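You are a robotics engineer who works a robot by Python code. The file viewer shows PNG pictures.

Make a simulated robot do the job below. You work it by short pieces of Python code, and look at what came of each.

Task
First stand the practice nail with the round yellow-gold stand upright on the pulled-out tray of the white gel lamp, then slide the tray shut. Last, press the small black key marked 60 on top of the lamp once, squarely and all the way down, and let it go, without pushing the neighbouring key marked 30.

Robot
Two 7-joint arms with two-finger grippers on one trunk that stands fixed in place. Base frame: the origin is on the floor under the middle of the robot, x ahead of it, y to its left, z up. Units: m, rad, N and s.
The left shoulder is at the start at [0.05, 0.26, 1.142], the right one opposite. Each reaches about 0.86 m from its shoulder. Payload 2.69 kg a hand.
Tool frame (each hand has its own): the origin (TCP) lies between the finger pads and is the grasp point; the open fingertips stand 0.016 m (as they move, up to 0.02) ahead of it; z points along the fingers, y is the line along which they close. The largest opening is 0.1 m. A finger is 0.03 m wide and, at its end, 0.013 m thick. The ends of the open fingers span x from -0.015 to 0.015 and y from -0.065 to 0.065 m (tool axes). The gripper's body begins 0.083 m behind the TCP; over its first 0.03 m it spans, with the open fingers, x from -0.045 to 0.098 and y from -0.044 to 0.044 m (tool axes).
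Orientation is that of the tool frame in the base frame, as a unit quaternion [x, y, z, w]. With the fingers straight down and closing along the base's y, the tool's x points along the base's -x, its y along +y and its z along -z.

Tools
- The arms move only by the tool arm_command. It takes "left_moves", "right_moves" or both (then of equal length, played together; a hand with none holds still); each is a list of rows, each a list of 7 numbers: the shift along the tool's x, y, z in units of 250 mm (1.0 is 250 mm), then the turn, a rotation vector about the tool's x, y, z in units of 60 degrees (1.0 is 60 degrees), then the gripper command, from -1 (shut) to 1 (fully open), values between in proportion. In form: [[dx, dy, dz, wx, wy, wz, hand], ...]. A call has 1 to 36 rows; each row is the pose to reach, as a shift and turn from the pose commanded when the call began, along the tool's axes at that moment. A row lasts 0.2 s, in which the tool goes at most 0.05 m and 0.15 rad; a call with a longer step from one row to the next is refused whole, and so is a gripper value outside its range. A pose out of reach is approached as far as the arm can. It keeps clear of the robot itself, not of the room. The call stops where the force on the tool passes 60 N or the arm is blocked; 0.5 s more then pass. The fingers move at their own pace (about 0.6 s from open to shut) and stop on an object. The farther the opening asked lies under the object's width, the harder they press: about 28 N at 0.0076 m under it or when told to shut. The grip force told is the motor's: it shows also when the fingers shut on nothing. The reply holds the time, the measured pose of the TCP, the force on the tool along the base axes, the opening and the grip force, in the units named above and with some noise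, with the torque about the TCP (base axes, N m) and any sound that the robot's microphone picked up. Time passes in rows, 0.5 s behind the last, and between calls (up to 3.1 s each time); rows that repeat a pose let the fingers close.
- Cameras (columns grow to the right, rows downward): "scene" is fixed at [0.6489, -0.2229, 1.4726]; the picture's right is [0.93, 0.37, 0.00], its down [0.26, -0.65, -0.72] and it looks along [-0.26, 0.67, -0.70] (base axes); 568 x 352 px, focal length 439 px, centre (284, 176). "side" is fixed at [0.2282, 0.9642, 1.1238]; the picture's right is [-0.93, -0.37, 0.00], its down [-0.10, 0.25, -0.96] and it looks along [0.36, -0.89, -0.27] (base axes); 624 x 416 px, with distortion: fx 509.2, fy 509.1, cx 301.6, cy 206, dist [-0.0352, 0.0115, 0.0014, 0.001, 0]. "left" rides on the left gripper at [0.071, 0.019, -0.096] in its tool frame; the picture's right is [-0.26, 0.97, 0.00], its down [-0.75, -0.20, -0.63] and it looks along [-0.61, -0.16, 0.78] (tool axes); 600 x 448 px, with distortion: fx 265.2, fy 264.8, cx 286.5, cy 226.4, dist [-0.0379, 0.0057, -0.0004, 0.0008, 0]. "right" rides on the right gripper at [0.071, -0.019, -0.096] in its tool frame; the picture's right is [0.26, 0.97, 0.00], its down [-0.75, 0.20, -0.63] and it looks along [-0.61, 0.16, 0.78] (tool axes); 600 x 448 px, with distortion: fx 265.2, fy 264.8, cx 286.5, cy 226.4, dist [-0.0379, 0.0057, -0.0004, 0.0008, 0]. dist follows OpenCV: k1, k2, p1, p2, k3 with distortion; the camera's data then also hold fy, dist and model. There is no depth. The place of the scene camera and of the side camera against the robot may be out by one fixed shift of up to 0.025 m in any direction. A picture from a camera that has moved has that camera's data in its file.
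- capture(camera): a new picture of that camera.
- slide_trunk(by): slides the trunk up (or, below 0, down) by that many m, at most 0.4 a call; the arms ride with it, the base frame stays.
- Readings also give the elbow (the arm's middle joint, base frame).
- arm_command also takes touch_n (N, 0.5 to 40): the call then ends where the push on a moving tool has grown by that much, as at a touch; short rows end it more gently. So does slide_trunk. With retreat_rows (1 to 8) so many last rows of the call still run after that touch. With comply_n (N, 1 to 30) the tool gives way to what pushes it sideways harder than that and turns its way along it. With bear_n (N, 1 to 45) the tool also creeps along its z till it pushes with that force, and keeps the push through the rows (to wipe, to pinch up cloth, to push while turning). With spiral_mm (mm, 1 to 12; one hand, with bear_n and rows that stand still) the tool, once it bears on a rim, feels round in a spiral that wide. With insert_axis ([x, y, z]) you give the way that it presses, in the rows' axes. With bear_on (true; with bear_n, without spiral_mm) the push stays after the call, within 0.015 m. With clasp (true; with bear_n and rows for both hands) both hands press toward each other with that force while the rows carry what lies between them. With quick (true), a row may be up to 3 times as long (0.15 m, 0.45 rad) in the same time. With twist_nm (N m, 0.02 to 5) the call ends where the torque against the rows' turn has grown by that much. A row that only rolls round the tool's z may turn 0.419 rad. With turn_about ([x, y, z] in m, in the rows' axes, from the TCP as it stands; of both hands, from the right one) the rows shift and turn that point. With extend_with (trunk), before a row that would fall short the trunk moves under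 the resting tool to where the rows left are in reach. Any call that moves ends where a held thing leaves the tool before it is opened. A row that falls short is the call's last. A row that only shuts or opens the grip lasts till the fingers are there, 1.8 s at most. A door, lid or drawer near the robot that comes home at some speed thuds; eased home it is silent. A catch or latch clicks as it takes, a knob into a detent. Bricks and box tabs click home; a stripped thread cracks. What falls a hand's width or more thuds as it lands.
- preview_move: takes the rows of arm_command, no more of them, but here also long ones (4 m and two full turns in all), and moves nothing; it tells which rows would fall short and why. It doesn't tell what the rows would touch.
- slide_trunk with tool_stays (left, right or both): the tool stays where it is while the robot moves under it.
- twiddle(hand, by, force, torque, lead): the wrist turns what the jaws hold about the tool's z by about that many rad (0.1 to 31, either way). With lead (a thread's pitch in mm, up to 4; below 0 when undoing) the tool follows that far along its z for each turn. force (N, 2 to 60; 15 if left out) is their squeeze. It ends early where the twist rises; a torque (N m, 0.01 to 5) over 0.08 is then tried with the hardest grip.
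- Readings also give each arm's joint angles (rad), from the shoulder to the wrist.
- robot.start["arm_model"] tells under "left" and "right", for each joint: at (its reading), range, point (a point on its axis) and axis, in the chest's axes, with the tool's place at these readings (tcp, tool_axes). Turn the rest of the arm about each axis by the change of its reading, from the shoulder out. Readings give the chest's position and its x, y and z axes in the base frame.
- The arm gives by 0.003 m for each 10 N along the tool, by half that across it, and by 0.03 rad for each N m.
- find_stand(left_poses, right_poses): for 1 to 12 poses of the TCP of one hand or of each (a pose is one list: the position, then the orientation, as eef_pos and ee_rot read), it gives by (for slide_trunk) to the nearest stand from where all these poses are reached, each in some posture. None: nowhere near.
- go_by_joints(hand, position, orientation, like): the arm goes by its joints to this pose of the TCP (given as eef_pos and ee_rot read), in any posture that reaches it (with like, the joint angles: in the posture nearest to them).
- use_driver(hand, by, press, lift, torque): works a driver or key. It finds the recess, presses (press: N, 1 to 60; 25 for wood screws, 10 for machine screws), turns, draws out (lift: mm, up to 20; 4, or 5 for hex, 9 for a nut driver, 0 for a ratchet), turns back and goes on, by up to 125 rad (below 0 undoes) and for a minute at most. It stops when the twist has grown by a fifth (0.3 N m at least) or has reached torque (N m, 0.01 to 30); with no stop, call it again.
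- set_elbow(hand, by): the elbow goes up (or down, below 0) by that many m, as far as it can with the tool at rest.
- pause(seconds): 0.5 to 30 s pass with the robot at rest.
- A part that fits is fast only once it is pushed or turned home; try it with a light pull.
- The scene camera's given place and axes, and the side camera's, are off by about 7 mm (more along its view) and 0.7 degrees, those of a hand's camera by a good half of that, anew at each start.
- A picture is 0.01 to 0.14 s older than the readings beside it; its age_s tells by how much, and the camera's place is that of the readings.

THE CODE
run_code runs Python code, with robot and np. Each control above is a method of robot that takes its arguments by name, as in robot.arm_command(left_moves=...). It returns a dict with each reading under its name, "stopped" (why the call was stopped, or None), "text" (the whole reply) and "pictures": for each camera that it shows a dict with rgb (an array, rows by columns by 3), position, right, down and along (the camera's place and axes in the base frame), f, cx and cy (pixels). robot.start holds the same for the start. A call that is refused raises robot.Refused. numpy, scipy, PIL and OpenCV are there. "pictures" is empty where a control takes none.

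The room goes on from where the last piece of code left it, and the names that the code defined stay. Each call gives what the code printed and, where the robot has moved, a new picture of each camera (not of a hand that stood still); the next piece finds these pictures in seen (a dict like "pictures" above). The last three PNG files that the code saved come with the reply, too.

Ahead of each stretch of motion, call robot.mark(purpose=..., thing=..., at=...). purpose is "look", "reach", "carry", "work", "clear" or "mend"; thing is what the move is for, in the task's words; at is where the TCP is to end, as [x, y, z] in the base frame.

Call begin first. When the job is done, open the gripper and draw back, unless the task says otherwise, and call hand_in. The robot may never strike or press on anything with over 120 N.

Request:
begin()

```text
The code runs in /workdir/runs/start0.
t: 0.0
left_eef_pos: [0.3866, 0.4666, 1.0683]
left_ee_rot: [-0.001, 1.0, 0.0, -0.001]
left_wrist_force: [-0.8, -0.3, 0.0]
left_moment: [-0.01, 0.01, 0.01]
left_finger_gap: 0.1
left_grasp_force: 0.1
left_joint angles: [-0.154, 1.883, 0.33, 1.878, 1.916, -1.632, 0.394]
left_elbow: [0.0858, 0.5725, 1.2464]
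right_eef_pos: [0.3754, 0.0281, 1.137]
right_ee_rot: [-0.001, 1.0, 0.0, 0.0]
right_wrist_force: [0.0, -0.2, -0.1]
right_moment: [-0.01, 0.0, -0.02]
right_finger_gap: 0.0999
right_grasp_force: 0.0
right_joint angles: [2.026, 0.138, -1.464, 1.611, -1.108, 1.709, -1.611]
right_elbow: [0.3444, -0.288, 1.2885]
trunk travel left (down, up): [-0.2, 0.123]
chest position: [0.0001, 0.0003, 1.1422]
chest axes: [[1.0, 0.0004, 0.0], [-0.0004, 1.0, 0.0], [0.0, 0.0, 1.0]]
at 0 s; pictures: scene, right, left, side
```

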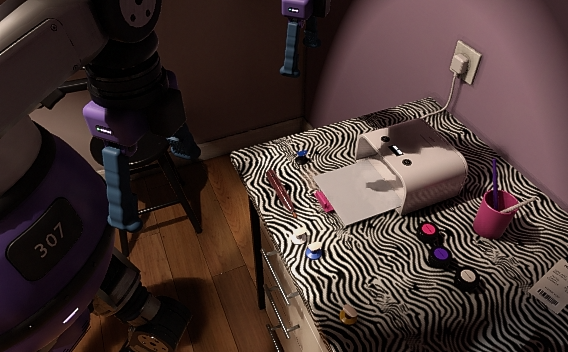

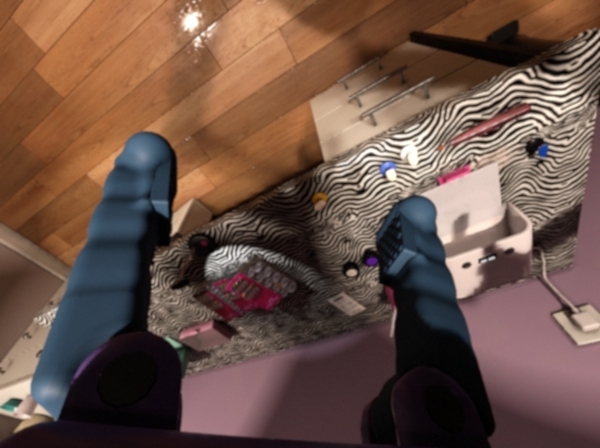

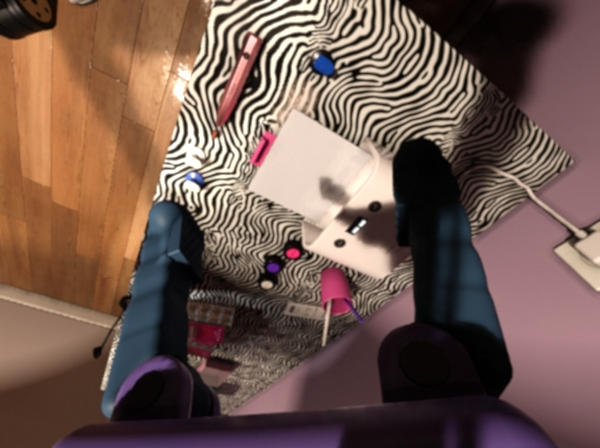

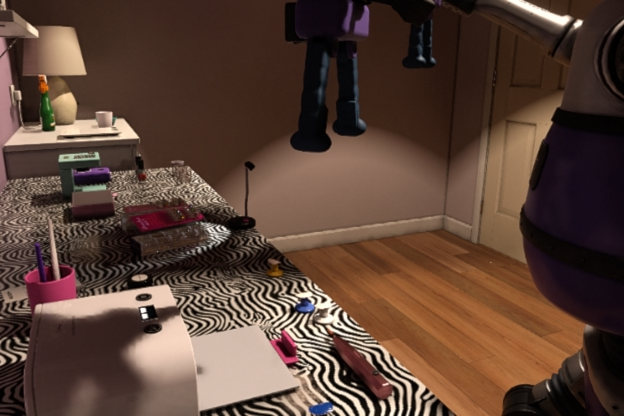

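```python
from PIL import Image
import cv2
print(robot.start.keys())
P0=robot.start['pictures']
for k,v in P0.items():
    print(k,{a:b for a,b in v.items() if a!='rgb'})
def crop(p,box,s,name,gamma=1.0):
    im=Image.fromarray((255*(p['rgb']/255.)**gamma).astype(np.uint8)).crop(box)
    im=im.resize((im.width*s,im.height*s),Image.BICUBIC); im.save(name)
crop(P0['scene'],(240,100,520,350),4,'a.png',.7)
crop(P0['side'],(100,230,400,416),4,'b.png',.7)
crop(P0['right'],(290,100,570,320),4,'c.png',.8)
print(robot.start['arm_model'])
```

```text
dict_keys(['stopped', 'text', 't', 'left_eef_pos', 'left_ee_rot', 'left_wrist_force', 'left_moment', 'left_finger_gap', 'left_grasp_force', 'left_joint angles', 'left_elbow', 'right_eef_pos', 'right_ee_rot', 'right_wrist_force', 'right_moment', 'right_finger_gap', 'right_grasp_force', 'right_joint angles', 'right_elbow', 'trunk travel left (down, up)', 'chest position', 'chest axes', 'pictures', 'arm_model'])
scene {'position': array([ 0.6489, -0.2229,  1.4726]), 'right': array([0.9295, 0.3688, 0.    ]), 'down': array([ 0.2568, -0.6472, -0.7178]), 'along': array([-0.2647,  0.6672, -0.6963]), 'f': 438.8, 'cx': 284.0, 'cy': 176.0, 'age_s': 0.099}
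right {'position': array([0.3041, 0.0103, 1.2322]), 'right': array([-2.604e-01,  9.655e-01, -4.000e-04]), 'down': array([0.7499, 0.2025, 0.6299]), 'along': array([ 0.6083,  0.1638, -0.7767]), 'f': 265.2, 'cx': 286.5, 'cy': 226.4, 'fy': 264.8, 'dist': array([-0.0379,  0.0057, -0.0004,  0.0008,  0.    ]), 'model': 'radial', 'age_s': 0.048}
left {'position': array([0.316 , 0.4855, 1.1619]), 'right': array([2.563e-01, 9.666e-01, 4.000e-04]), 'down': array([ 0.7506, -0.1993,  0.6299]), 'along': array([ 0.609 , -0.1612, -0.7766]), 'f': 265.2, 'cx': 286.5, 'cy': 226.4, 'fy': 264.8, 'dist': array([-0.0379,  0.0057, -0.0004,  0.0008,  0.    ]), 'model': 'radial', 'age_s': 0.051}
side {'position': array([0.2282, 0.9642, 1.1238]), 'right': array([-0.9293, -0.3692,  0.    ]), 'down': array([-0.1   ,  0.2517, -0.9626]), 'along': array([ 0.3554, -0.8946, -0.2708]), 'f': 509.2, 'cx': 301.6, 'cy': 206.0, 'fy': 509.1, 'dist': array([-0.0352,  0.0115,  0.0014,  0.001 ,  0.    ]), 'model': 'radial', 'age_s': 0.096}
{'left': {'at': [-0.15272, 1.88338, 0.33039, 1.87797, 1.91637, -1.63258, 0.39497], 'range': [[-1.15192, 2.96706], [-0.40143, 2.56563], [-2.56563, 2.56563], [0.03491, 2.51327], [-2.86234, 2.86234], [-2.00713, 2.00713], [-3.00197, 3.00197]], 'point': [[0.05, 0.1914, 0.0], [0.05, 0.26, 0.0], [0.0546, 0.3542, 0.0301], [0.0851, 0.572, 0.1035], [0.1863, 0.5503, 0.1166], [0.3869, 0.467, 0.1301], [0.3869, 0.467, 0.0751]], 'axis': [[0.0, -1.0, 0.0], [0.9884, 0.0, -0.1521], [-0.0468, -0.9515, -0.3039], [0.1837, 0.2909, -0.9389], [-0.9217, 0.3829, -0.0618], [-0.3836, -0.9235, -0.0005], [-0.0002, -0.0004, 1.0]], 'slides': [False, False, False, False, False, False, False], 'tcp': [0.3869, 0.4671, -0.0749], 'tool_axes': [[-1.0, -0.0014, -0.0002], [-0.0014, 1.0, 0.0004], [0.0002, 0.0004, -1.0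]]}, 'right': {'at': [2.02703, 0.13806, -1.46485, 1.61181, -1.10776, 1.70868, -1.61146], 'range': [[-1.15192, 2.96706], [-0.40143, 2.56563], [-2.56563, 2.56563], [0.03491, 2.51327], [-2.86234, 2.86234], [-2.00713, 2.00713], [-3.00197, 3.00197]], 'point': [[0.05, -0.1914, 0.0], [0.05, -0.26, 0.0], [0.138, -0.2736, 0.0432], [0.345, -0.2857, 0.1471], [0.3669, -0.1863, 0.17], [0.3755, 0.0291, 0.1999], [0.3755, 0.029, 0.1449]], 'axis': [[0.0, -1.0, 0.0], [0.4406, 0.0, -0.8977], [0.8892, -0.1376, 0.4364], [-0.4512, -0.1048, 0.8863], [0.0398, 0.9897, 0.1373], [-0.9992, 0.0402, 0.0001], [-0.0001, -0.0001, -1.0]], 'slides': [False, False, False, False, False, False, False], 'tcp': [0.3755, 0.029, -0.0051], 'tool_axes': [[-1.0, -0.0005, 0.0001], [-0.0005, 1.0, -0.0001], [-0.0001, -0.0001, -1.0]]}}
at 0 s; pictures: a.png, b.png, c.png
```

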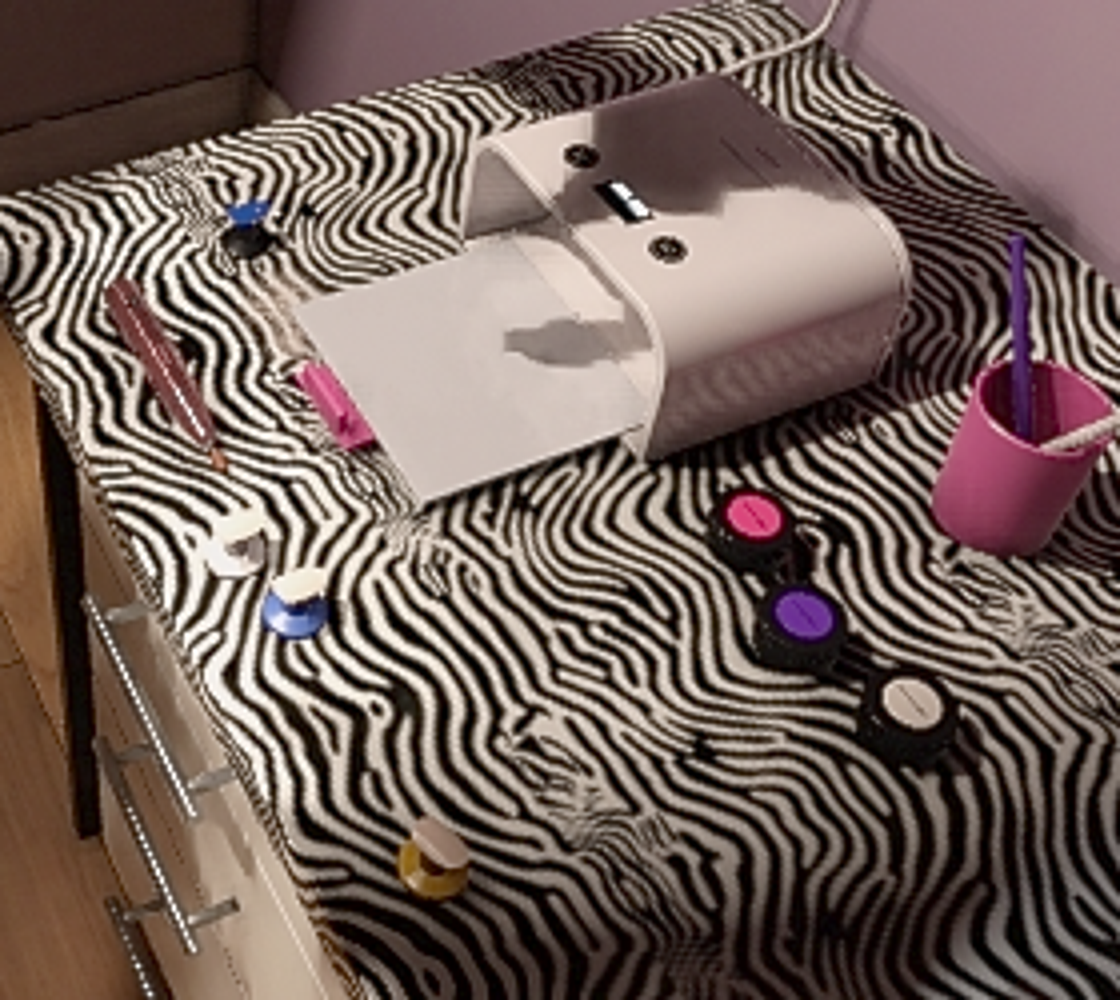

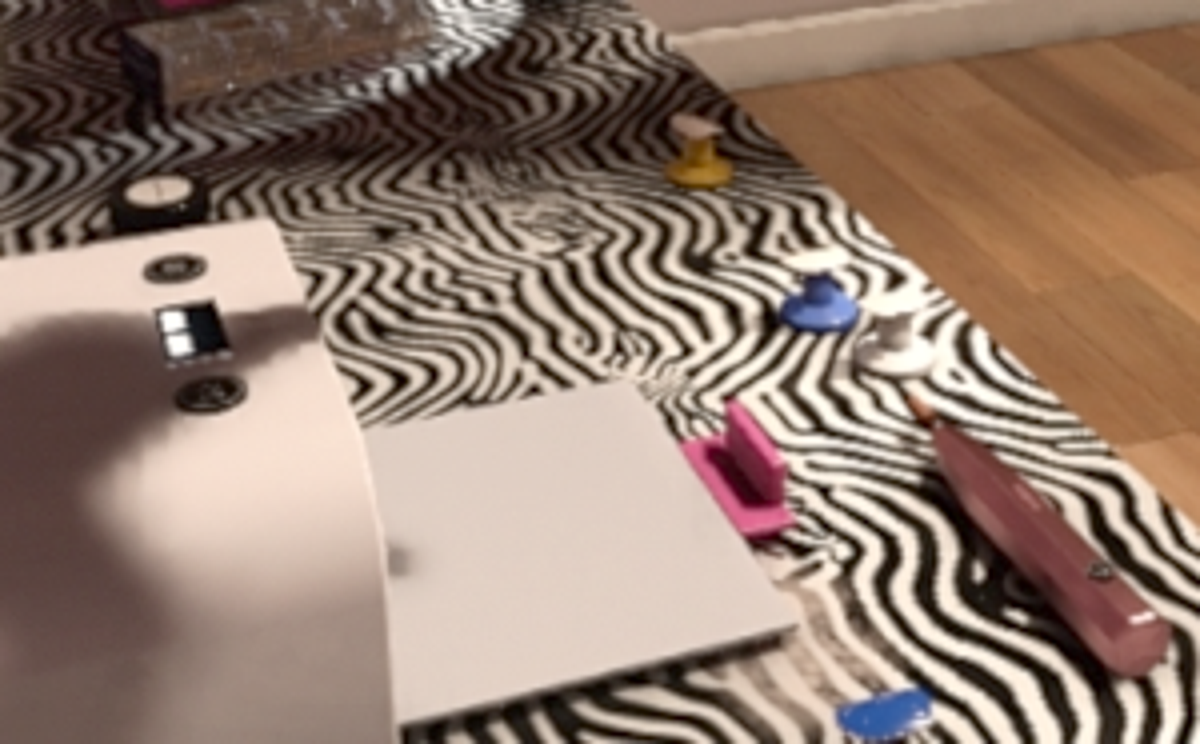

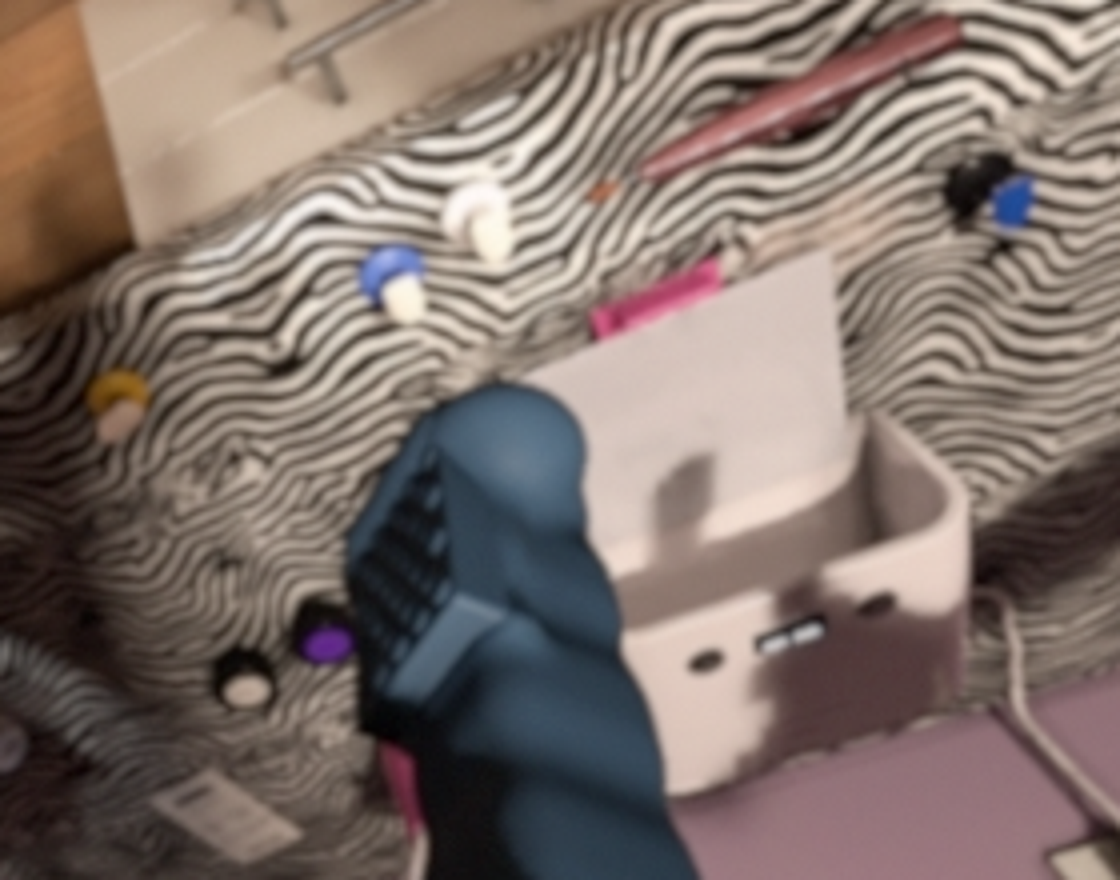

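```python
from scipy.spatial.transform import Rotation as R
def KD(p):
    K=np.array([[p['f'],0,p['cx']],[0,p.get('fy',p['f']),p['cy']],[0,0,1.]])
    return K,np.array(p.get('dist',np.zeros(5)),float)
def ray(p,uv):
    K,D=KD(p)
    x,y=cv2.undistortPoints(np.array([[uv]],float),K,D)[0,0]
    d=p['right']*x+p['down']*y+p['along']
    return np.array(p['position']),d/np.linalg.norm(d)
def proj(p,X):
    K,D=KD(p); X=np.atleast_2d(X)-p['position']
    c=np.c_[X@p['right'],X@p['down'],X@p['along']]
    return cv2.projectPoints(c,np.zeros(3),np.zeros(3),K,D)[0][:,0]
def tri(obs):
    A=np.zeros((3,3));b=np.zeros(3)
    for p,uv in obs:
        o,d=ray(p,uv);M=np.eye(3)-np.outer(d,d);A+=M;b+=M@o
    X=np.linalg.solve(A,b)
    return X,[np.round(proj(p,X)[0]-uv,1).tolist() for p,uv in obs]
def onz(p,uv,z):
    o,d=ray(p,uv);return o+d*(z-o[2])/d[2]
np.set_printoptions(precision=4,suppress=True)
crop(P0['left'],(160,30,440,300),4,'a.png',.8)
S=lambda x,y:(P0['scene'],(240+x/4-.5,100+y/4-.5))
D=lambda x,y:(P0['side'],(100+x/4-.5,230+y/4-.5))
Rr=lambda x,y:(P0['right'],(290+x/4-.5,100+y/4-.5))
pts={'gold base':[S(432,868),D(700,172),Rr(119,396)],
'gold nail':[S(440,843),D(696,126),Rr(120,422)],
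'blue base':[S(295,611),D(820,311),Rr(392,275)],
'key near(-y)':[S(667,249),D(175,268),Rr(706,660)],
'key far(+y)':[S(581,156),D(211,393),Rr(877,604)],
'tray corner +y':[S(297,305),D(797,624),Rr(828,250)],
'tray corner -y':[S(423,503),D(630,381)],
'bluenail':[S(248,212),D(886,712),Rr(1012,201)]}
for k,v in pts.items(): print(k,*tri(v))
```

```text
gold base [0.6016 0.1692 0.7462] [[-6.9, 3.3], [-1.7, 1.3], [1.8, 4.9]]
gold nail [0.6034 0.1687 0.7689] [[-6.8, 3.7], [-1.6, 1.2], [2.1, 4.9]]
blue base [0.4982 0.2794 0.7455] [[-6.8, 2.5], [-1.7, 2.1], [1.3, 6.2]]
key near(-y) [0.6248 0.507  0.8433] [[-6.0, 1.6], [-3.3, 2.9], [-0.7, 5.1]]
key far(+y) [0.5647 0.5674 0.8436] [[-6.0, 1.2], [-3.6, 3.7], [-1.4, 5.6]]
tray corner +y [0.4266 0.4827 0.7516] [[-6.9, 1.8], [-2.7, 3.7], [-0.3, 7.6]]
tray corner -y [0.5437 0.3688 0.7561] [[-3.9, 0.4], [-5.5, -0.9]]
bluenail [0.3785 0.5328 0.7694] [[-6.2, 1.4], [-0.7, 4.6], [-1.6, 8.6]]
at 0 s; pictures: a.png
```

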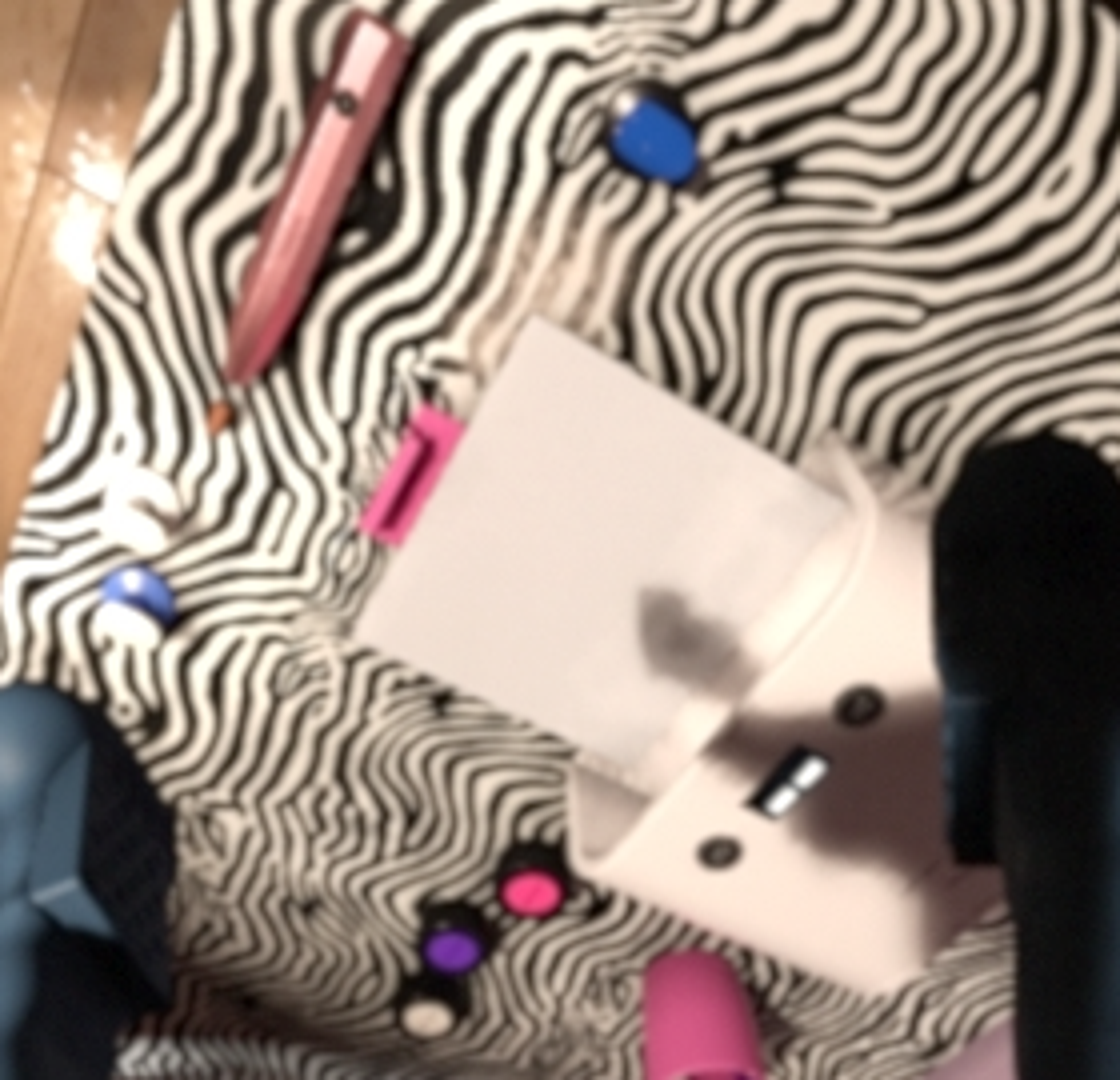

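```python
from scipy.optimize import least_squares
L=lambda x,y:(P0['left'],(160+x/4-.5,30+y/4-.5))
for k in P0: P0[k]['name']=k
pts['blue base'].append(L(137,597))
pts['key near(-y)'].append(L(719,852))
pts['key far(+y)'].append(L(860,706))
pts['tray corner +y'].append(L(533,314))
pts['tray corner -y'].append(L(349,636))
pts['bluenail'].append(L(655,142))
pts['pinkpot']=[S(755,517),L(531,892)]
pts['purplepot']=[S(804,613),L(453,950),Rr(326,643)]
pts['whitepot']=[S(916,700),L(428,1017),Rr(246,690),D(160,191)]
pts['drill tip']=[S(219,460),L(220,417),Rr(601,191),D(921,408)]
pts['drill btn']=[L(345,102),D(1101,571)]
pts['tab +y out']=[L(422,404),D(792,520),Rr(717,258)]
pts['tab -y in']=[L(398,543),D(684,443),S(375,440)]
def adj(p,par):
    q=dict(p); n=p['name']
    t=par[n][:3]; r=R.from_rotvec(par[n][3:])
    B=np.c_[p['right'],p['down'],p['along']]
    B2=B@r.as_matrix()
    q['position']=p['position']+B@t+(par['shift'] if n in('scene','side') else 0)
    q['right'],q['down'],q['along']=B2.T
    return q
names=['scene','side','left','right']
def unpack(x):
    par={n:x[6*i:6*i+6] for i,n in enumerate(names)};par['shift']=x[24:27];return par
def BA(pts,extra=None,verbose=True):
    keys=list(pts)
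    X0=np.array([tri(pts[k])[0] for k in keys])
    def res(x):
        par=unpack(x);X=dict(zip(keys,x[27:].reshape(-1,3)));r=[]
        for k in keys:
            for p,uv in pts[k]: r+=list((proj(adj(p,par),X[k])[0]-uv)/0.6)
        for n in names:
            s=1 if n in('scene','side') else .55
            r+=list(par[n][:3]/(np.array([.004,.004,.007])*s));r+=list(par[n][3:]/(.007*s))
        r+=list(par['shift']/.012)
        if extra: r+=list(extra(par,X))
        return np.array(r)
    s=least_squares(res,np.r_[np.zeros(27),X0.ravel()],loss='soft_l1',f_scale=2,x_scale=.01)
    par=unpack(s.x);X=dict(zip(keys,s.x[27:].reshape(-1,3)))
    if verbose:
        print(par)
        for k in keys: print(k,X[k],[np.round(proj(adj(p,par),X[k])[0]-uv,1).tolist() for p,uv in pts[k]])
    return par,X
par,X=BA(pts)
crop(P0['scene'],(350,125,430,185),12,'a.png',.8)
crop(P0['side'],(120,280,190,345),12,'b.png',.8)
crop(P0['left'],(325,190,395,260),12,'c.png',.8)
```

```text
{'scene': array([-0.0014,  0.0014, -0.0007, -0.002 , -0.0119,  0.0007]), 'side': array([-0.0001, -0.0008, -0.0016, -0.0023, -0.0056, -0.0045]), 'left': array([-0.0005, -0.0013, -0.0043, -0.0004, -0.0023, -0.0007]), 'right': array([-0.0001,  0.0016,  0.0056, -0.0041, -0.0027,  0.0048]), 'shift': array([-0.008 , -0.0128,  0.0005])}
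gold base [0.5944 0.1594 0.7486] [[0.2, -0.2], [-0.1, -0.1], [-0.3, -0.4]]
gold nail [0.596  0.1591 0.7713] [[0.3, 0.0], [0.1, -0.2], [0.1, -0.3]]
blue base [0.4913 0.2676 0.7487] [[-0.1, -0.1], [-0.1, -0.1], [-0.1, -0.4], [0.2, 0.2]]
key near(-y) [0.617  0.4934 0.8452] [[0.3, -0.3], [0.2, 0.0], [-0.2, 0.1], [0.0, -0.2]]
key far(+y) [0.5574 0.5529 0.8456] [[0.2, -0.4], [-0.0, -0.0], [-0.2, 0.1], [-0.1, -0.3]]
tray corner +y [0.4196 0.4672 0.7542] [[-1.1, 0.6], [-0.4, -0.4], [-0.0, -0.5], [0.7, -0.0]]
tray corner -y [0.532  0.3537 0.7531] [[-0.1, 0.2], [0.1, -0.2], [0.4, 0.0]]
bluenail [0.3728 0.5178 0.7722] [[0.1, -0.0], [-0.1, -0.0], [-0.1, 0.3], [-0.1, -0.3]]
pinkpot [0.6942 0.396  0.768 ] [[0.1, -0.0], [-0.0, -0.0]]
purplepot [0.7258 0.3433 0.7684] [[0.1, 0.3], [-0.3, -0.2], [0.6, 0.3]]
whitepot [0.7796 0.3116 0.7689] [[-0.6, 0.3], [-0.3, 0.6], [0.3, 0.3], [-0.3, 0.3]]
drill tip [0.424  0.3391 0.7571] [[0.5, 0.2], [-0.5, 0.1], [0.4, 0.2], [0.1, 0.3]]
drill btn [0.3375 0.4244 0.7661] [[0.1, 0.1], [0.1, 0.0]]
tab +y out [0.4405 0.4172 0.7544] [[0.3, -0.1], [0.6, 0.0], [-0.3, 0.7]]
tab -y in [0.4944 0.3878 0.7537] [[-0.5, 0.3], [-0.3, 0.4], [-0.3, -0.5]]
at 0 s; pictures: a.png, b.png, c.png
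```

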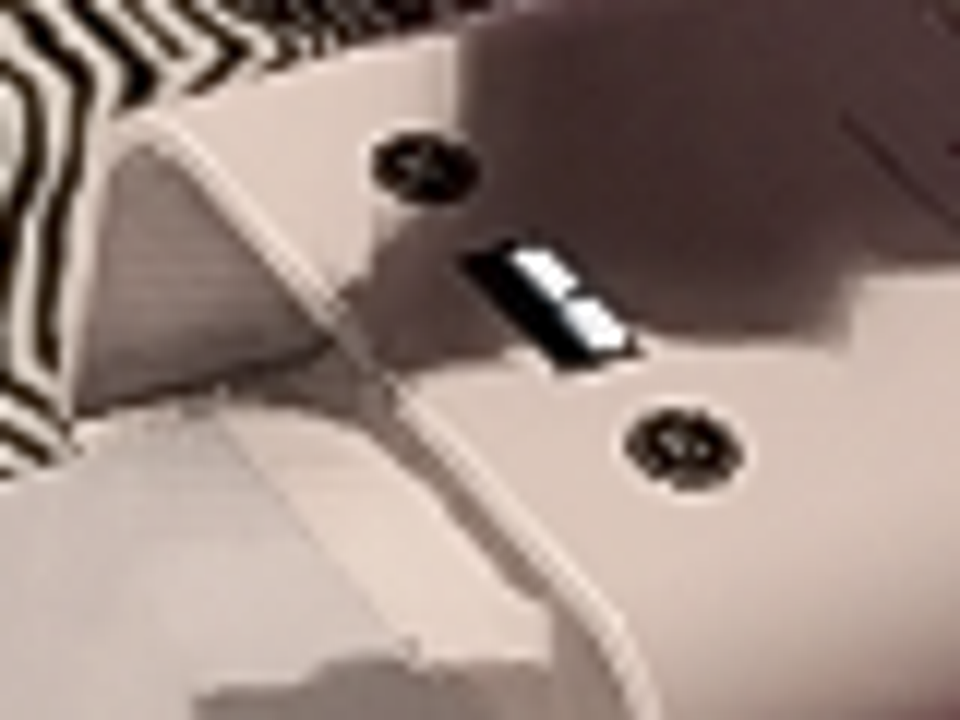

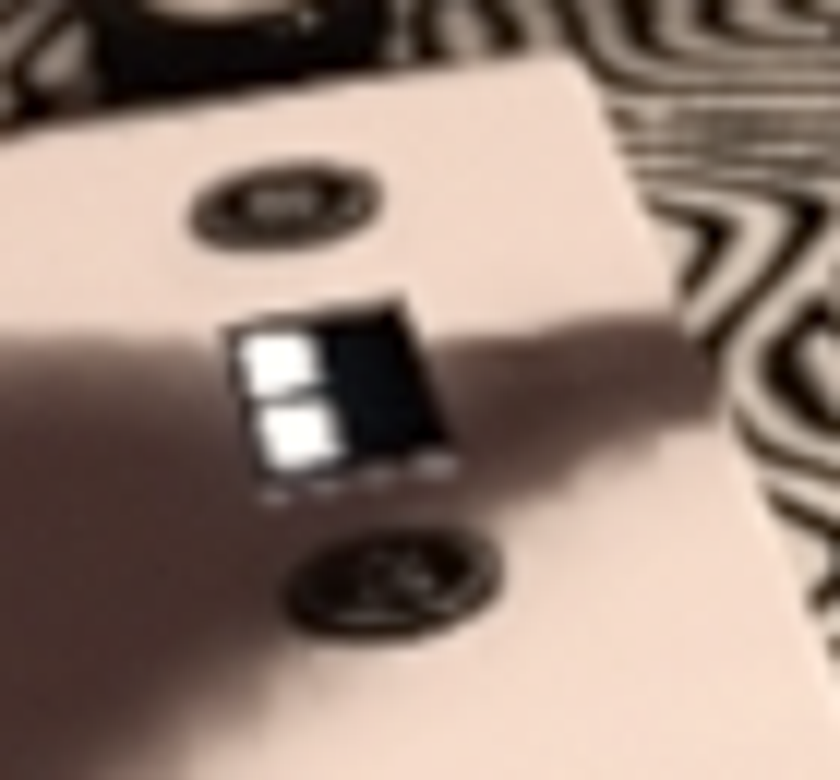

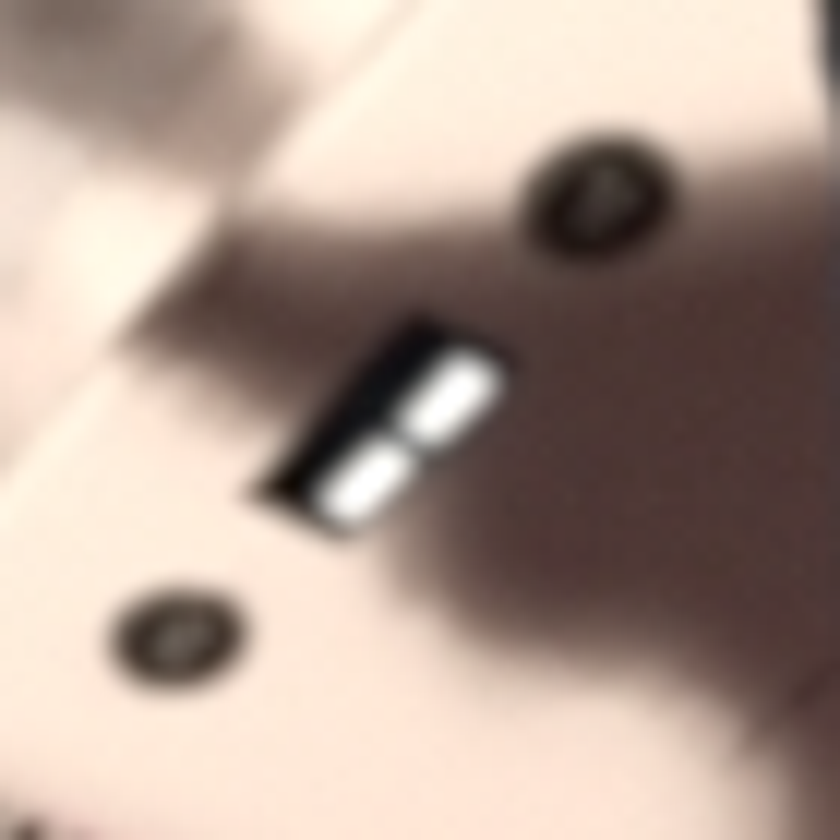

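```python
def avg(cam,n=6):
    ps=[robot.capture(camera=cam)['pictures'][cam] for i in range(n)]
    p=dict(ps[-1]);p['rgb']=np.mean([q['rgb'].astype(float) for q in ps],0);p['name']=cam;return p
sc=avg('scene');sd=avg('side')
crop(sc,(328,295,368,335),20,'a.png',.7)
crop(sd,(254,248,294,288),20,'b.png',.7)
crop(sd,(260,280,350,375),10,'c.png',.8)
```

```text
at 0 s; pictures: a.png, b.png, c.png
```

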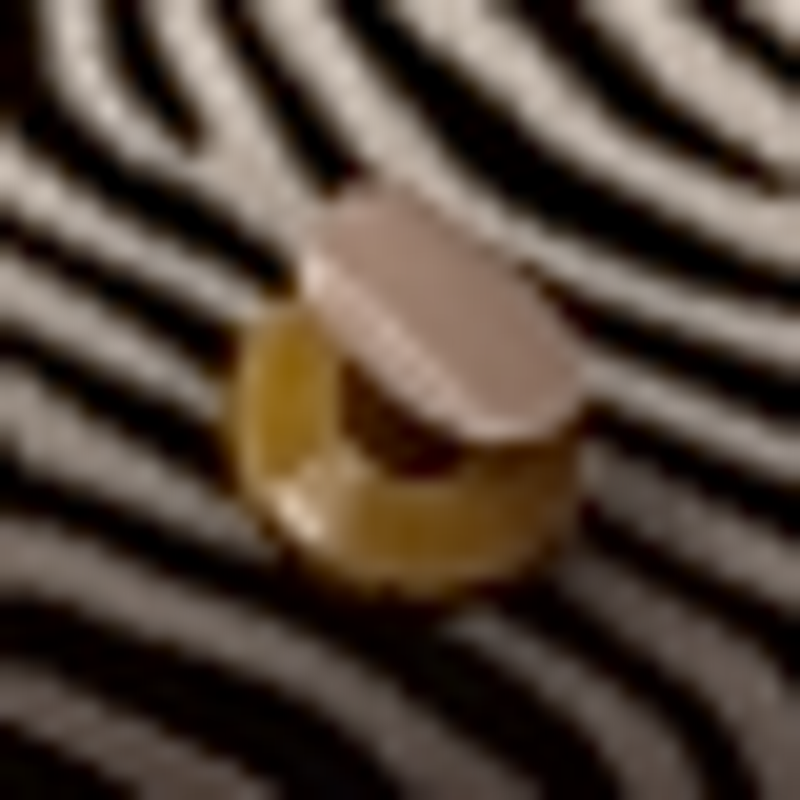

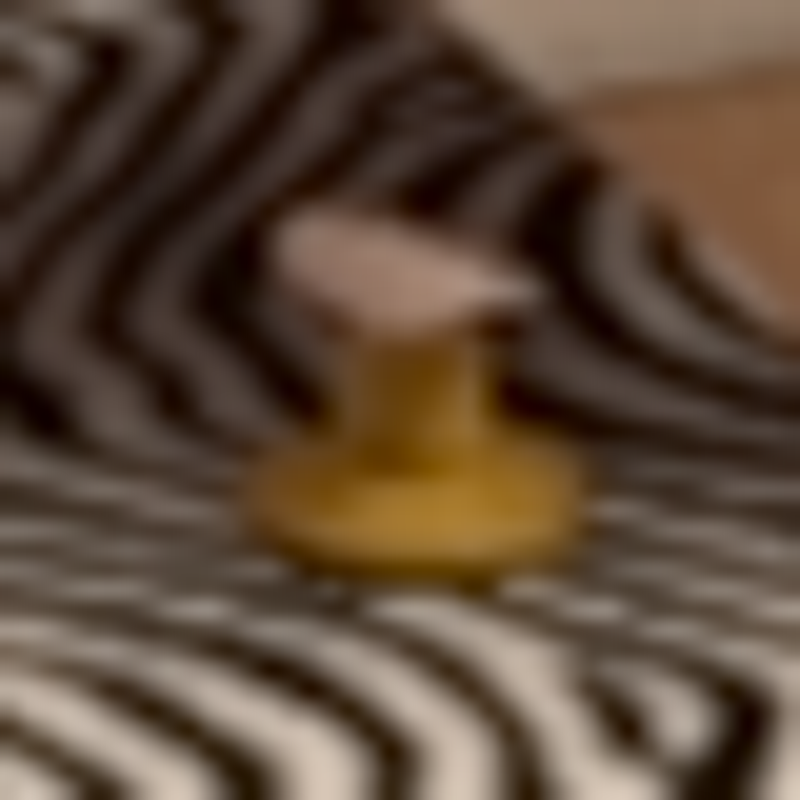

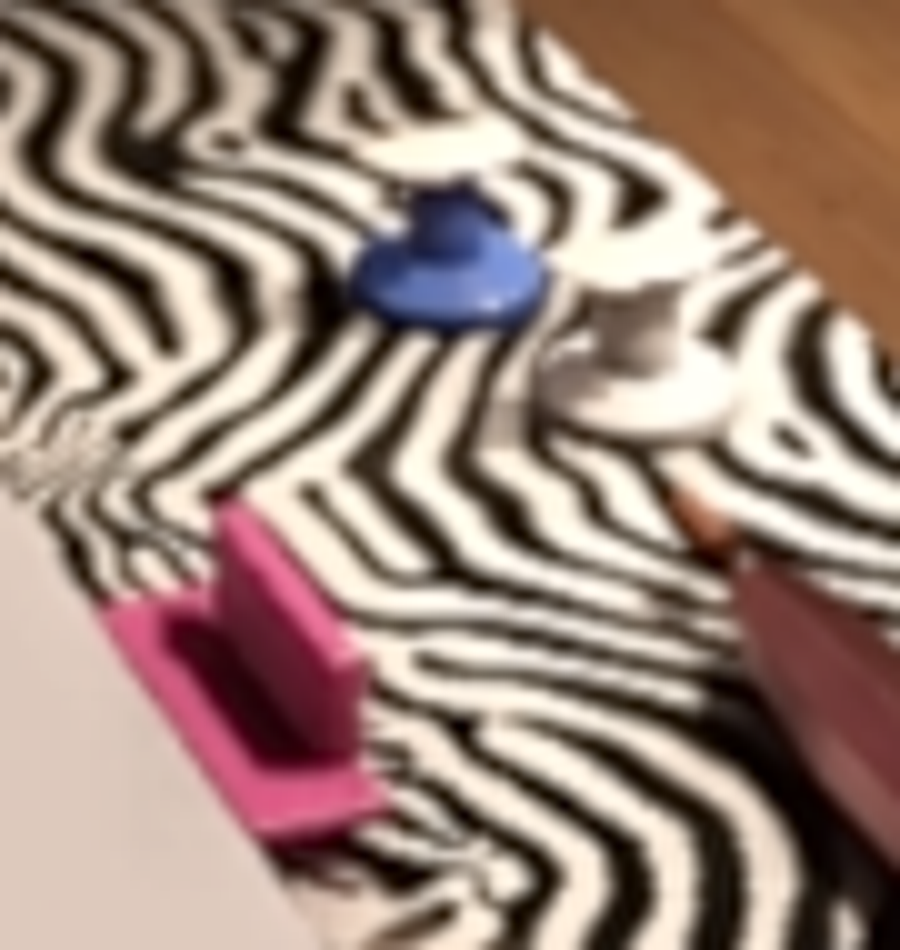

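```python
A=adj(sc,par);B=adj(sd,par);Lc=adj(P0['left'],par);Rc=adj(P0['right'],par)
a=lambda x,y:(328+x/20-.5,295+y/20-.5)
b=lambda x,y:(254+x/20-.5,248+y/20-.5)
c=lambda x,y:(260+x/10-.5,280+y/10-.5)
n1=onz(A,a(340,205),.772);n2=onz(A,a(555,420),.772)
print('nail ends',n1,n2,np.linalg.norm(n1-n2),np.degrees(np.arctan2(*(n2-n1)[1::-1])))
print('nail width',np.linalg.norm(onz(A,a(380,365),.771)-onz(A,a(490,250),.771)))
print('base',onz(A,a(228,430),.747),onz(A,a(585,450),.747))
d=np.linalg.norm(X['gold base']-B['position']);print('mm/px20',d/509/20*1000,'post',(495-340)*d/509/20,'base',(590-240)*d/509/20)
# tray
for nm,uv in dict(c1=L(533,314),c2=L(349,636),e1=L(845,505),e2=L(650,793),e3=L(570,753)).items():
    print(nm,onz(Lc,uv[1],.7538))
print('tab top',tri([(B,c(232,505)),(Lc,L(380,520)[1])]),tri([(B,c(348,660)),(Lc,L(422,440)[1])]))
print('lamp front',onz(A,S(650,458)[1],.745),onz(A,S(466,238)[1],.745),onz(A,S(560,215)[1],.845),onz(A,S(610,270)[1],.845))
crop(avg('left'),(230,95,345,240),8,'a.png',1.2)
```

```text
nail ends [0.5846 0.1655 0.772 ] [0.6075 0.1527 0.772 ] 0.026287528059419734 -29.072383968993858
nail width 0.015286941518693562
base [0.5796 0.1549 0.747 ] [0.6096 0.1648 0.747 ]
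mm/px20 0.09380035181425862 post 0.014539054531210086 base 0.032830123134990515
c1 [0.4195 0.4661 0.7538]
c2 [0.5315 0.3532 0.7538]
e1 [0.5248 0.5721 0.7538]
e2 [0.6558 0.4674 0.7538]
e3 [0.621  0.4342 0.7538]
tab top (array([0.4736, 0.3905, 0.7759]), [[0.3, 0.1], [0.1, 0.3]]) (array([0.4472, 0.4155, 0.7727]), [[-0.4, -0.2], [-0.2, -0.4]])
lamp front [0.6365 0.4369 0.745 ] [0.4959 0.5735 0.745 ] [0.5579 0.4986 0.845 ] [0.5921 0.4654 0.845 ]
at 0 s; pictures: a.png
```

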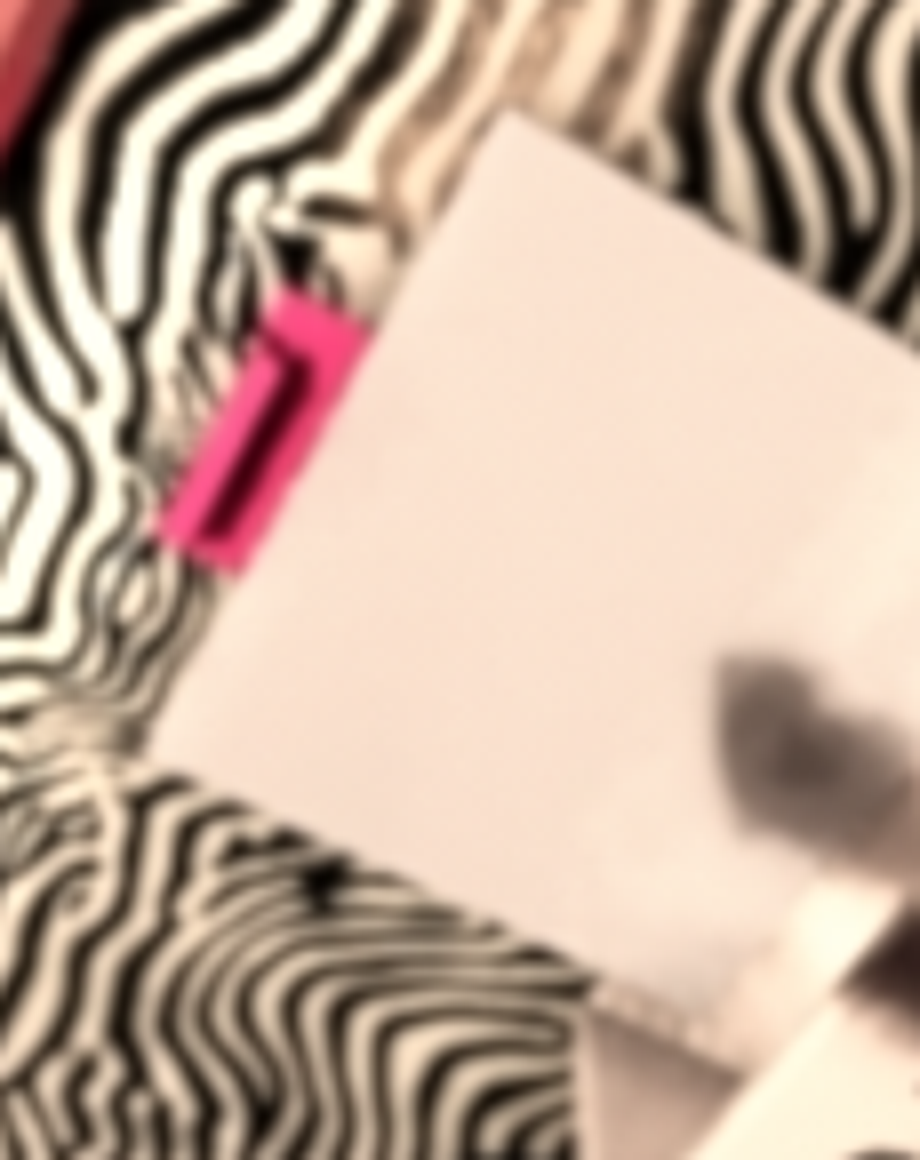

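```python
U=np.array([1,1,0])/2**.5;V=np.array([-1,1,0])/2**.5;Z=np.array([0,0,1.])
def uvz(u,v,z): return u*U+v*V+z*Z
def touvz(p): return np.array([p@U,p@V,p[2]])
R0=R.from_quat([0,1,0,0])
def ori(yaw,tilt=0):  # tilt>0: fingertips lead along the heading
    return R.from_euler('z',yaw,degrees=True)*R.from_euler('y',-tilt,degrees=True)*R0
last=robot.start
cmd=[np.array(last['left_eef_pos']),R.from_quat(last['left_ee_rot']),1.0]
def gv(gap): return gap/0.05-1
def torows(poses):
    p0,r0,_=cmd;rows=[]
    for p,r,g in poses:
        rows.append([*(r0.inv().apply(p-p0)/.25),*((r0.inv()*r).as_rotvec()/(np.pi/3)),float(np.clip(g,-1,1))])
    return [[float(x) for x in r] for r in rows]
def curve(ctrl,r1,g1,n,rspan=(0,1),gspan=(0,1),ease=True,start=None):
    from math import comb
    p0,r0,g0=start or cmd;C=np.array([p0]+[np.array(c,float) for c in ctrl]);m=len(C)-1
    ts=np.linspace(0,1,400);Bz=sum(comb(m,i)*(ts**i*(1-ts)**(m-i))[:,None]*C[i] for i in range(m+1))
    s=np.r_[0,np.cumsum(np.linalg.norm(np.diff(Bz,axis=0),axis=1))];s=s/s[-1] if s[-1]>1e-9 else ts
    rv=(r0.inv()*r1).as_rotvec();out=[]
    for k in range(1,n+1):
        t=k/n
        if ease: t=.3*t+.7*(3*t*t-2*t**3)
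        p=np.array([np.interp(t,s,Bz[:,j]) for j in range(3)])
        fr=np.clip((t-rspan[0])/(rspan[1]-rspan[0]),0,1);fg=np.clip((t-gspan[0])/(gspan[1]-gspan[0]),0,1)
        out.append((p,r0*R.from_rotvec(rv*fr),g0+(g1-g0)*fg))
    return out
def steps(poses):
    ps=[cmd]+list(poses)
    return max(np.linalg.norm(a[0]-b[0]) for a,b in zip(ps,ps[1:])),max((a[1].inv()*b[1]).magnitude() for a,b in zip(ps,ps[1:]))
def go(poses,**kw):
    global cmd,last
    last=robot.arm_command(left_moves=torows(poses),**kw)
    if last['stopped']: cmd=[np.array(last['left_eef_pos']),R.from_quat(last['left_ee_rot']),poses[-1][2]]
    else: cmd=list(poses[-1])
    print('\n'.join(l for l in last['text'].split('\n') if not l.startswith(('right_','chest axes'))))
    print('stopped:',last['stopped'],'| uvz',touvz(np.array(last['left_eef_pos'])),'| err',np.array(last['left_eef_pos'])-cmd[0],(R.from_quat(last['left_ee_rot'])*cmd[1].inv()).as_rotvec())
    return last
allp=[(np.array([.594,.159,.775]),ori(-29)),(uvz(.69,-.045,.785),ori(45)),(uvz(.575,-.043,.777),ori(45,10)),(uvz(.73,-.043,.777),ori(45,10)),(uvz(.785,-.087,.862),ori(45)),(uvz(.785,-.003,.862),ori(45))]
print(robot.find_stand(left_poses=[[*map(float,p),*map(float,r.as_quat())] for p,r in allp])['text'])
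print(robot.preview_move(left_moves=torows([(p,r,0) for p,r in allp]))['text'])
path=curve([(.594,.159,.97),(.594,.159,.845)],ori(-29),gv(.055),13,rspan=(0,.85))
print(steps(path));print(robot.preview_move(left_moves=torows(path))['text'])
```

```text
by: -0.1
left hand would fall short: row 1, 2, 4, 5, 6 (row 1: joint 1, 2 at its end (1 is at the shoulder); short by 0.151 m and 0.175 rad; another posture of the arm reaches the last pose; with extend_with the robot looks for a place from which the rows are in reach)
(np.float64(0.04720781025627052), 0.06198635471155332)
left hand would fall short: row 9, 10, 11, 12, 13 (row 9: joint 1, 2 at its end (1 is at the shoulder); short by 0.027 m and 0.035 rad; another posture of the arm reaches the last pose; with extend_with the robot looks for a place from which the rows are in reach)
at 0 s; pictures: scene, side
```

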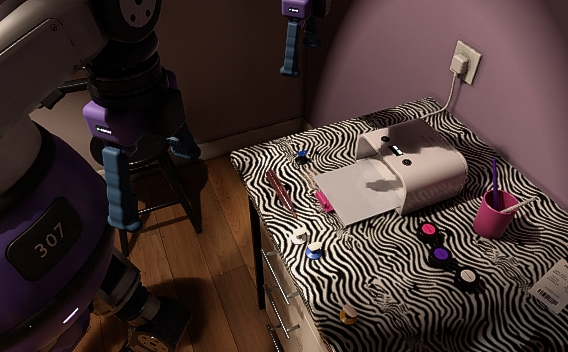

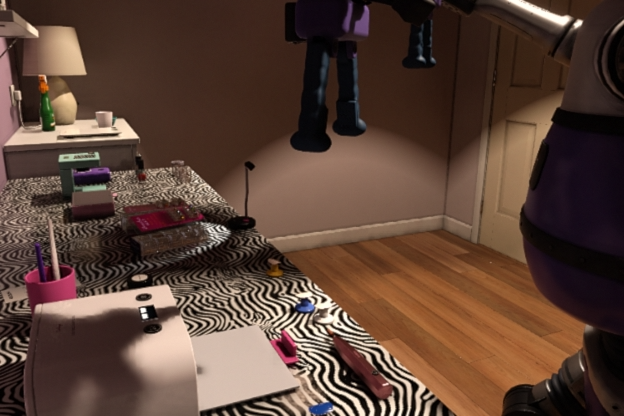

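```python
AM=robot.start['arm_model']['left']
at=np.array(AM['at']);rg=np.array(AM['range']);JP=np.array(AM['point']);JA=np.array(AM['axis']);JA/=np.linalg.norm(JA,axis=1)[:,None]
def fk(q,cz=1.1422):
    Rm=np.eye(3);t=np.zeros(3);P=[]
    for i in range(7):
        P.append(Rm@JP[i]+t)
        Ri=R.from_rotvec(JA[i]*(q[i]-at[i])).as_matrix()
        t=t+Rm@(JP[i]-Ri@JP[i]);Rm=Rm@Ri
    c=np.array([0,0,cz])
    return Rm@np.array(AM['tcp'])+t+c,R.from_matrix(Rm@np.array(AM['tool_axes']).T),np.array(P)+c
def ik(p,r,q0,cz=1.1422,w=.003):
    def f(q):
        a,b,_=fk(q,cz);return np.r_[a-p,.2*(b*r.inv()).as_rotvec(),w*(q-q0)]
    s=least_squares(f,np.clip(q0,rg[:,0]+.051,rg[:,1]-.051),bounds=(rg[:,0]+.05,rg[:,1]-.05))
    return s.x,np.linalg.norm(s.fun[:6])
rng=np.random.default_rng(0)
for cz in (1.1422,1.04):
    print(cz)
    for p,r in [(np.array([.594,.159,.85]),ori(-29))]+allp[:1]+allp[-2:-1]:
        print(' ',p)
        sols=[ik(p,r,at,cz)]+[ik(p,r,rng.uniform(rg[:,0],rg[:,1]),cz,.0005) for i in range(10)]
        for q,e in sols:
            if e<.003: print('    ',np.round(q,2),round(e,4),np.round(fk(q,cz)[2][3],2))
```

```text
1.1422
  [0.594 0.159 0.85 ]
     [ 1.11  0.32 -1.02  1.19 -2.13  1.74 -2.95] 0.0 [0.34 0.35 1.01]
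     [ 1.31  0.4  -1.38  1.19 -1.83  1.56 -2.87] 0.0 [0.35 0.37 1.06]
     [ 1.54  0.39 -1.8   1.19 -1.51  1.34 -2.85] 0.0 [0.36 0.37 1.13]
     [ 0.9   0.11 -0.51  1.19  0.49 -1.96 -0.05] 0.0 [0.32 0.29 0.95]
     [ 0.95  0.19 -0.66  1.19  0.67 -1.9   0.04] 0.0 [0.33 0.31 0.97]
  [0.594 0.159 0.775]
     [ 1.    0.28 -1.01  1.09  0.92 -1.61  0.13] 0.0 [0.33 0.34 0.98]
     [ 0.97  0.26 -0.94  1.09  0.86 -1.64  0.11] 0.0 [0.32 0.33 0.97]
     [ 0.75 -0.1  -0.18  1.09  0.05 -1.84 -0.29] 0.0 [0.29 0.22 0.91]
     [ 1.42  0.34 -1.84  1.09 -1.55  1.22 -2.88] 0.0 [0.36 0.35 1.09]
  [0.6166 0.4936 0.862 ]
     [ 1.03  0.39  0.06  0.77  0.15 -1.84  0.45] 0.0 [0.32 0.39 1.  ]
     [ 1.09  0.61 -0.53  0.77 -2.39  1.74 -2.48] 0.0 [0.3  0.44 1.03]
1.04
  [0.594 0.159 0.85 ]
     [ 1.68  0.42 -1.71  1.23  1.69 -1.52  0.3 ] 0.0 [0.36 0.38 1.07]
     [ 1.54  0.42 -1.47  1.23  1.52 -1.64  0.3 ] 0.0 [0.36 0.38 1.03]
     [ 1.71  0.41 -1.76  1.23 -1.41  1.49 -2.85] 0.0 [0.36 0.37 1.08]
  [0.594 0.159 0.775]
     [ 1.64  0.39 -1.88  1.22 -1.41  1.33 -2.85] 0.0 [0.36 0.37 1.05]
     [ 1.64  0.39 -1.89  1.22  1.74 -1.32  0.29] 0.0 [0.36 0.37 1.06]
     [ 1.78  0.33 -2.15  1.22  1.96 -1.18  0.25] 0.0 [0.36 0.35 1.1 ]
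  [0.6166 0.4936 0.862 ]
     [ 1.96  0.65 -2.52  0.81 -0.85  1.34 -2.44] 0.0 [0.3  0.45 1.13]
     [ 1.25  0.62 -0.53  0.81  0.75 -1.93  0.67] 0.0 [0.32 0.44 0.97]
     [ 1.28  0.17  0.64  0.81 -0.61 -1.96  0.16] 0.0 [0.36 0.33 0.96]
     [ 1.88  0.72 -2.23  0.81  2.05 -1.42  0.76] 0.0 [0.3  0.47 1.11]
     [ 1.96  0.17  2.52  0.81 -2.6  -1.26  0.19] 0.0 [0.35 0.33 1.15]
at 0 s; pictures: none, as the robot has not moved
```

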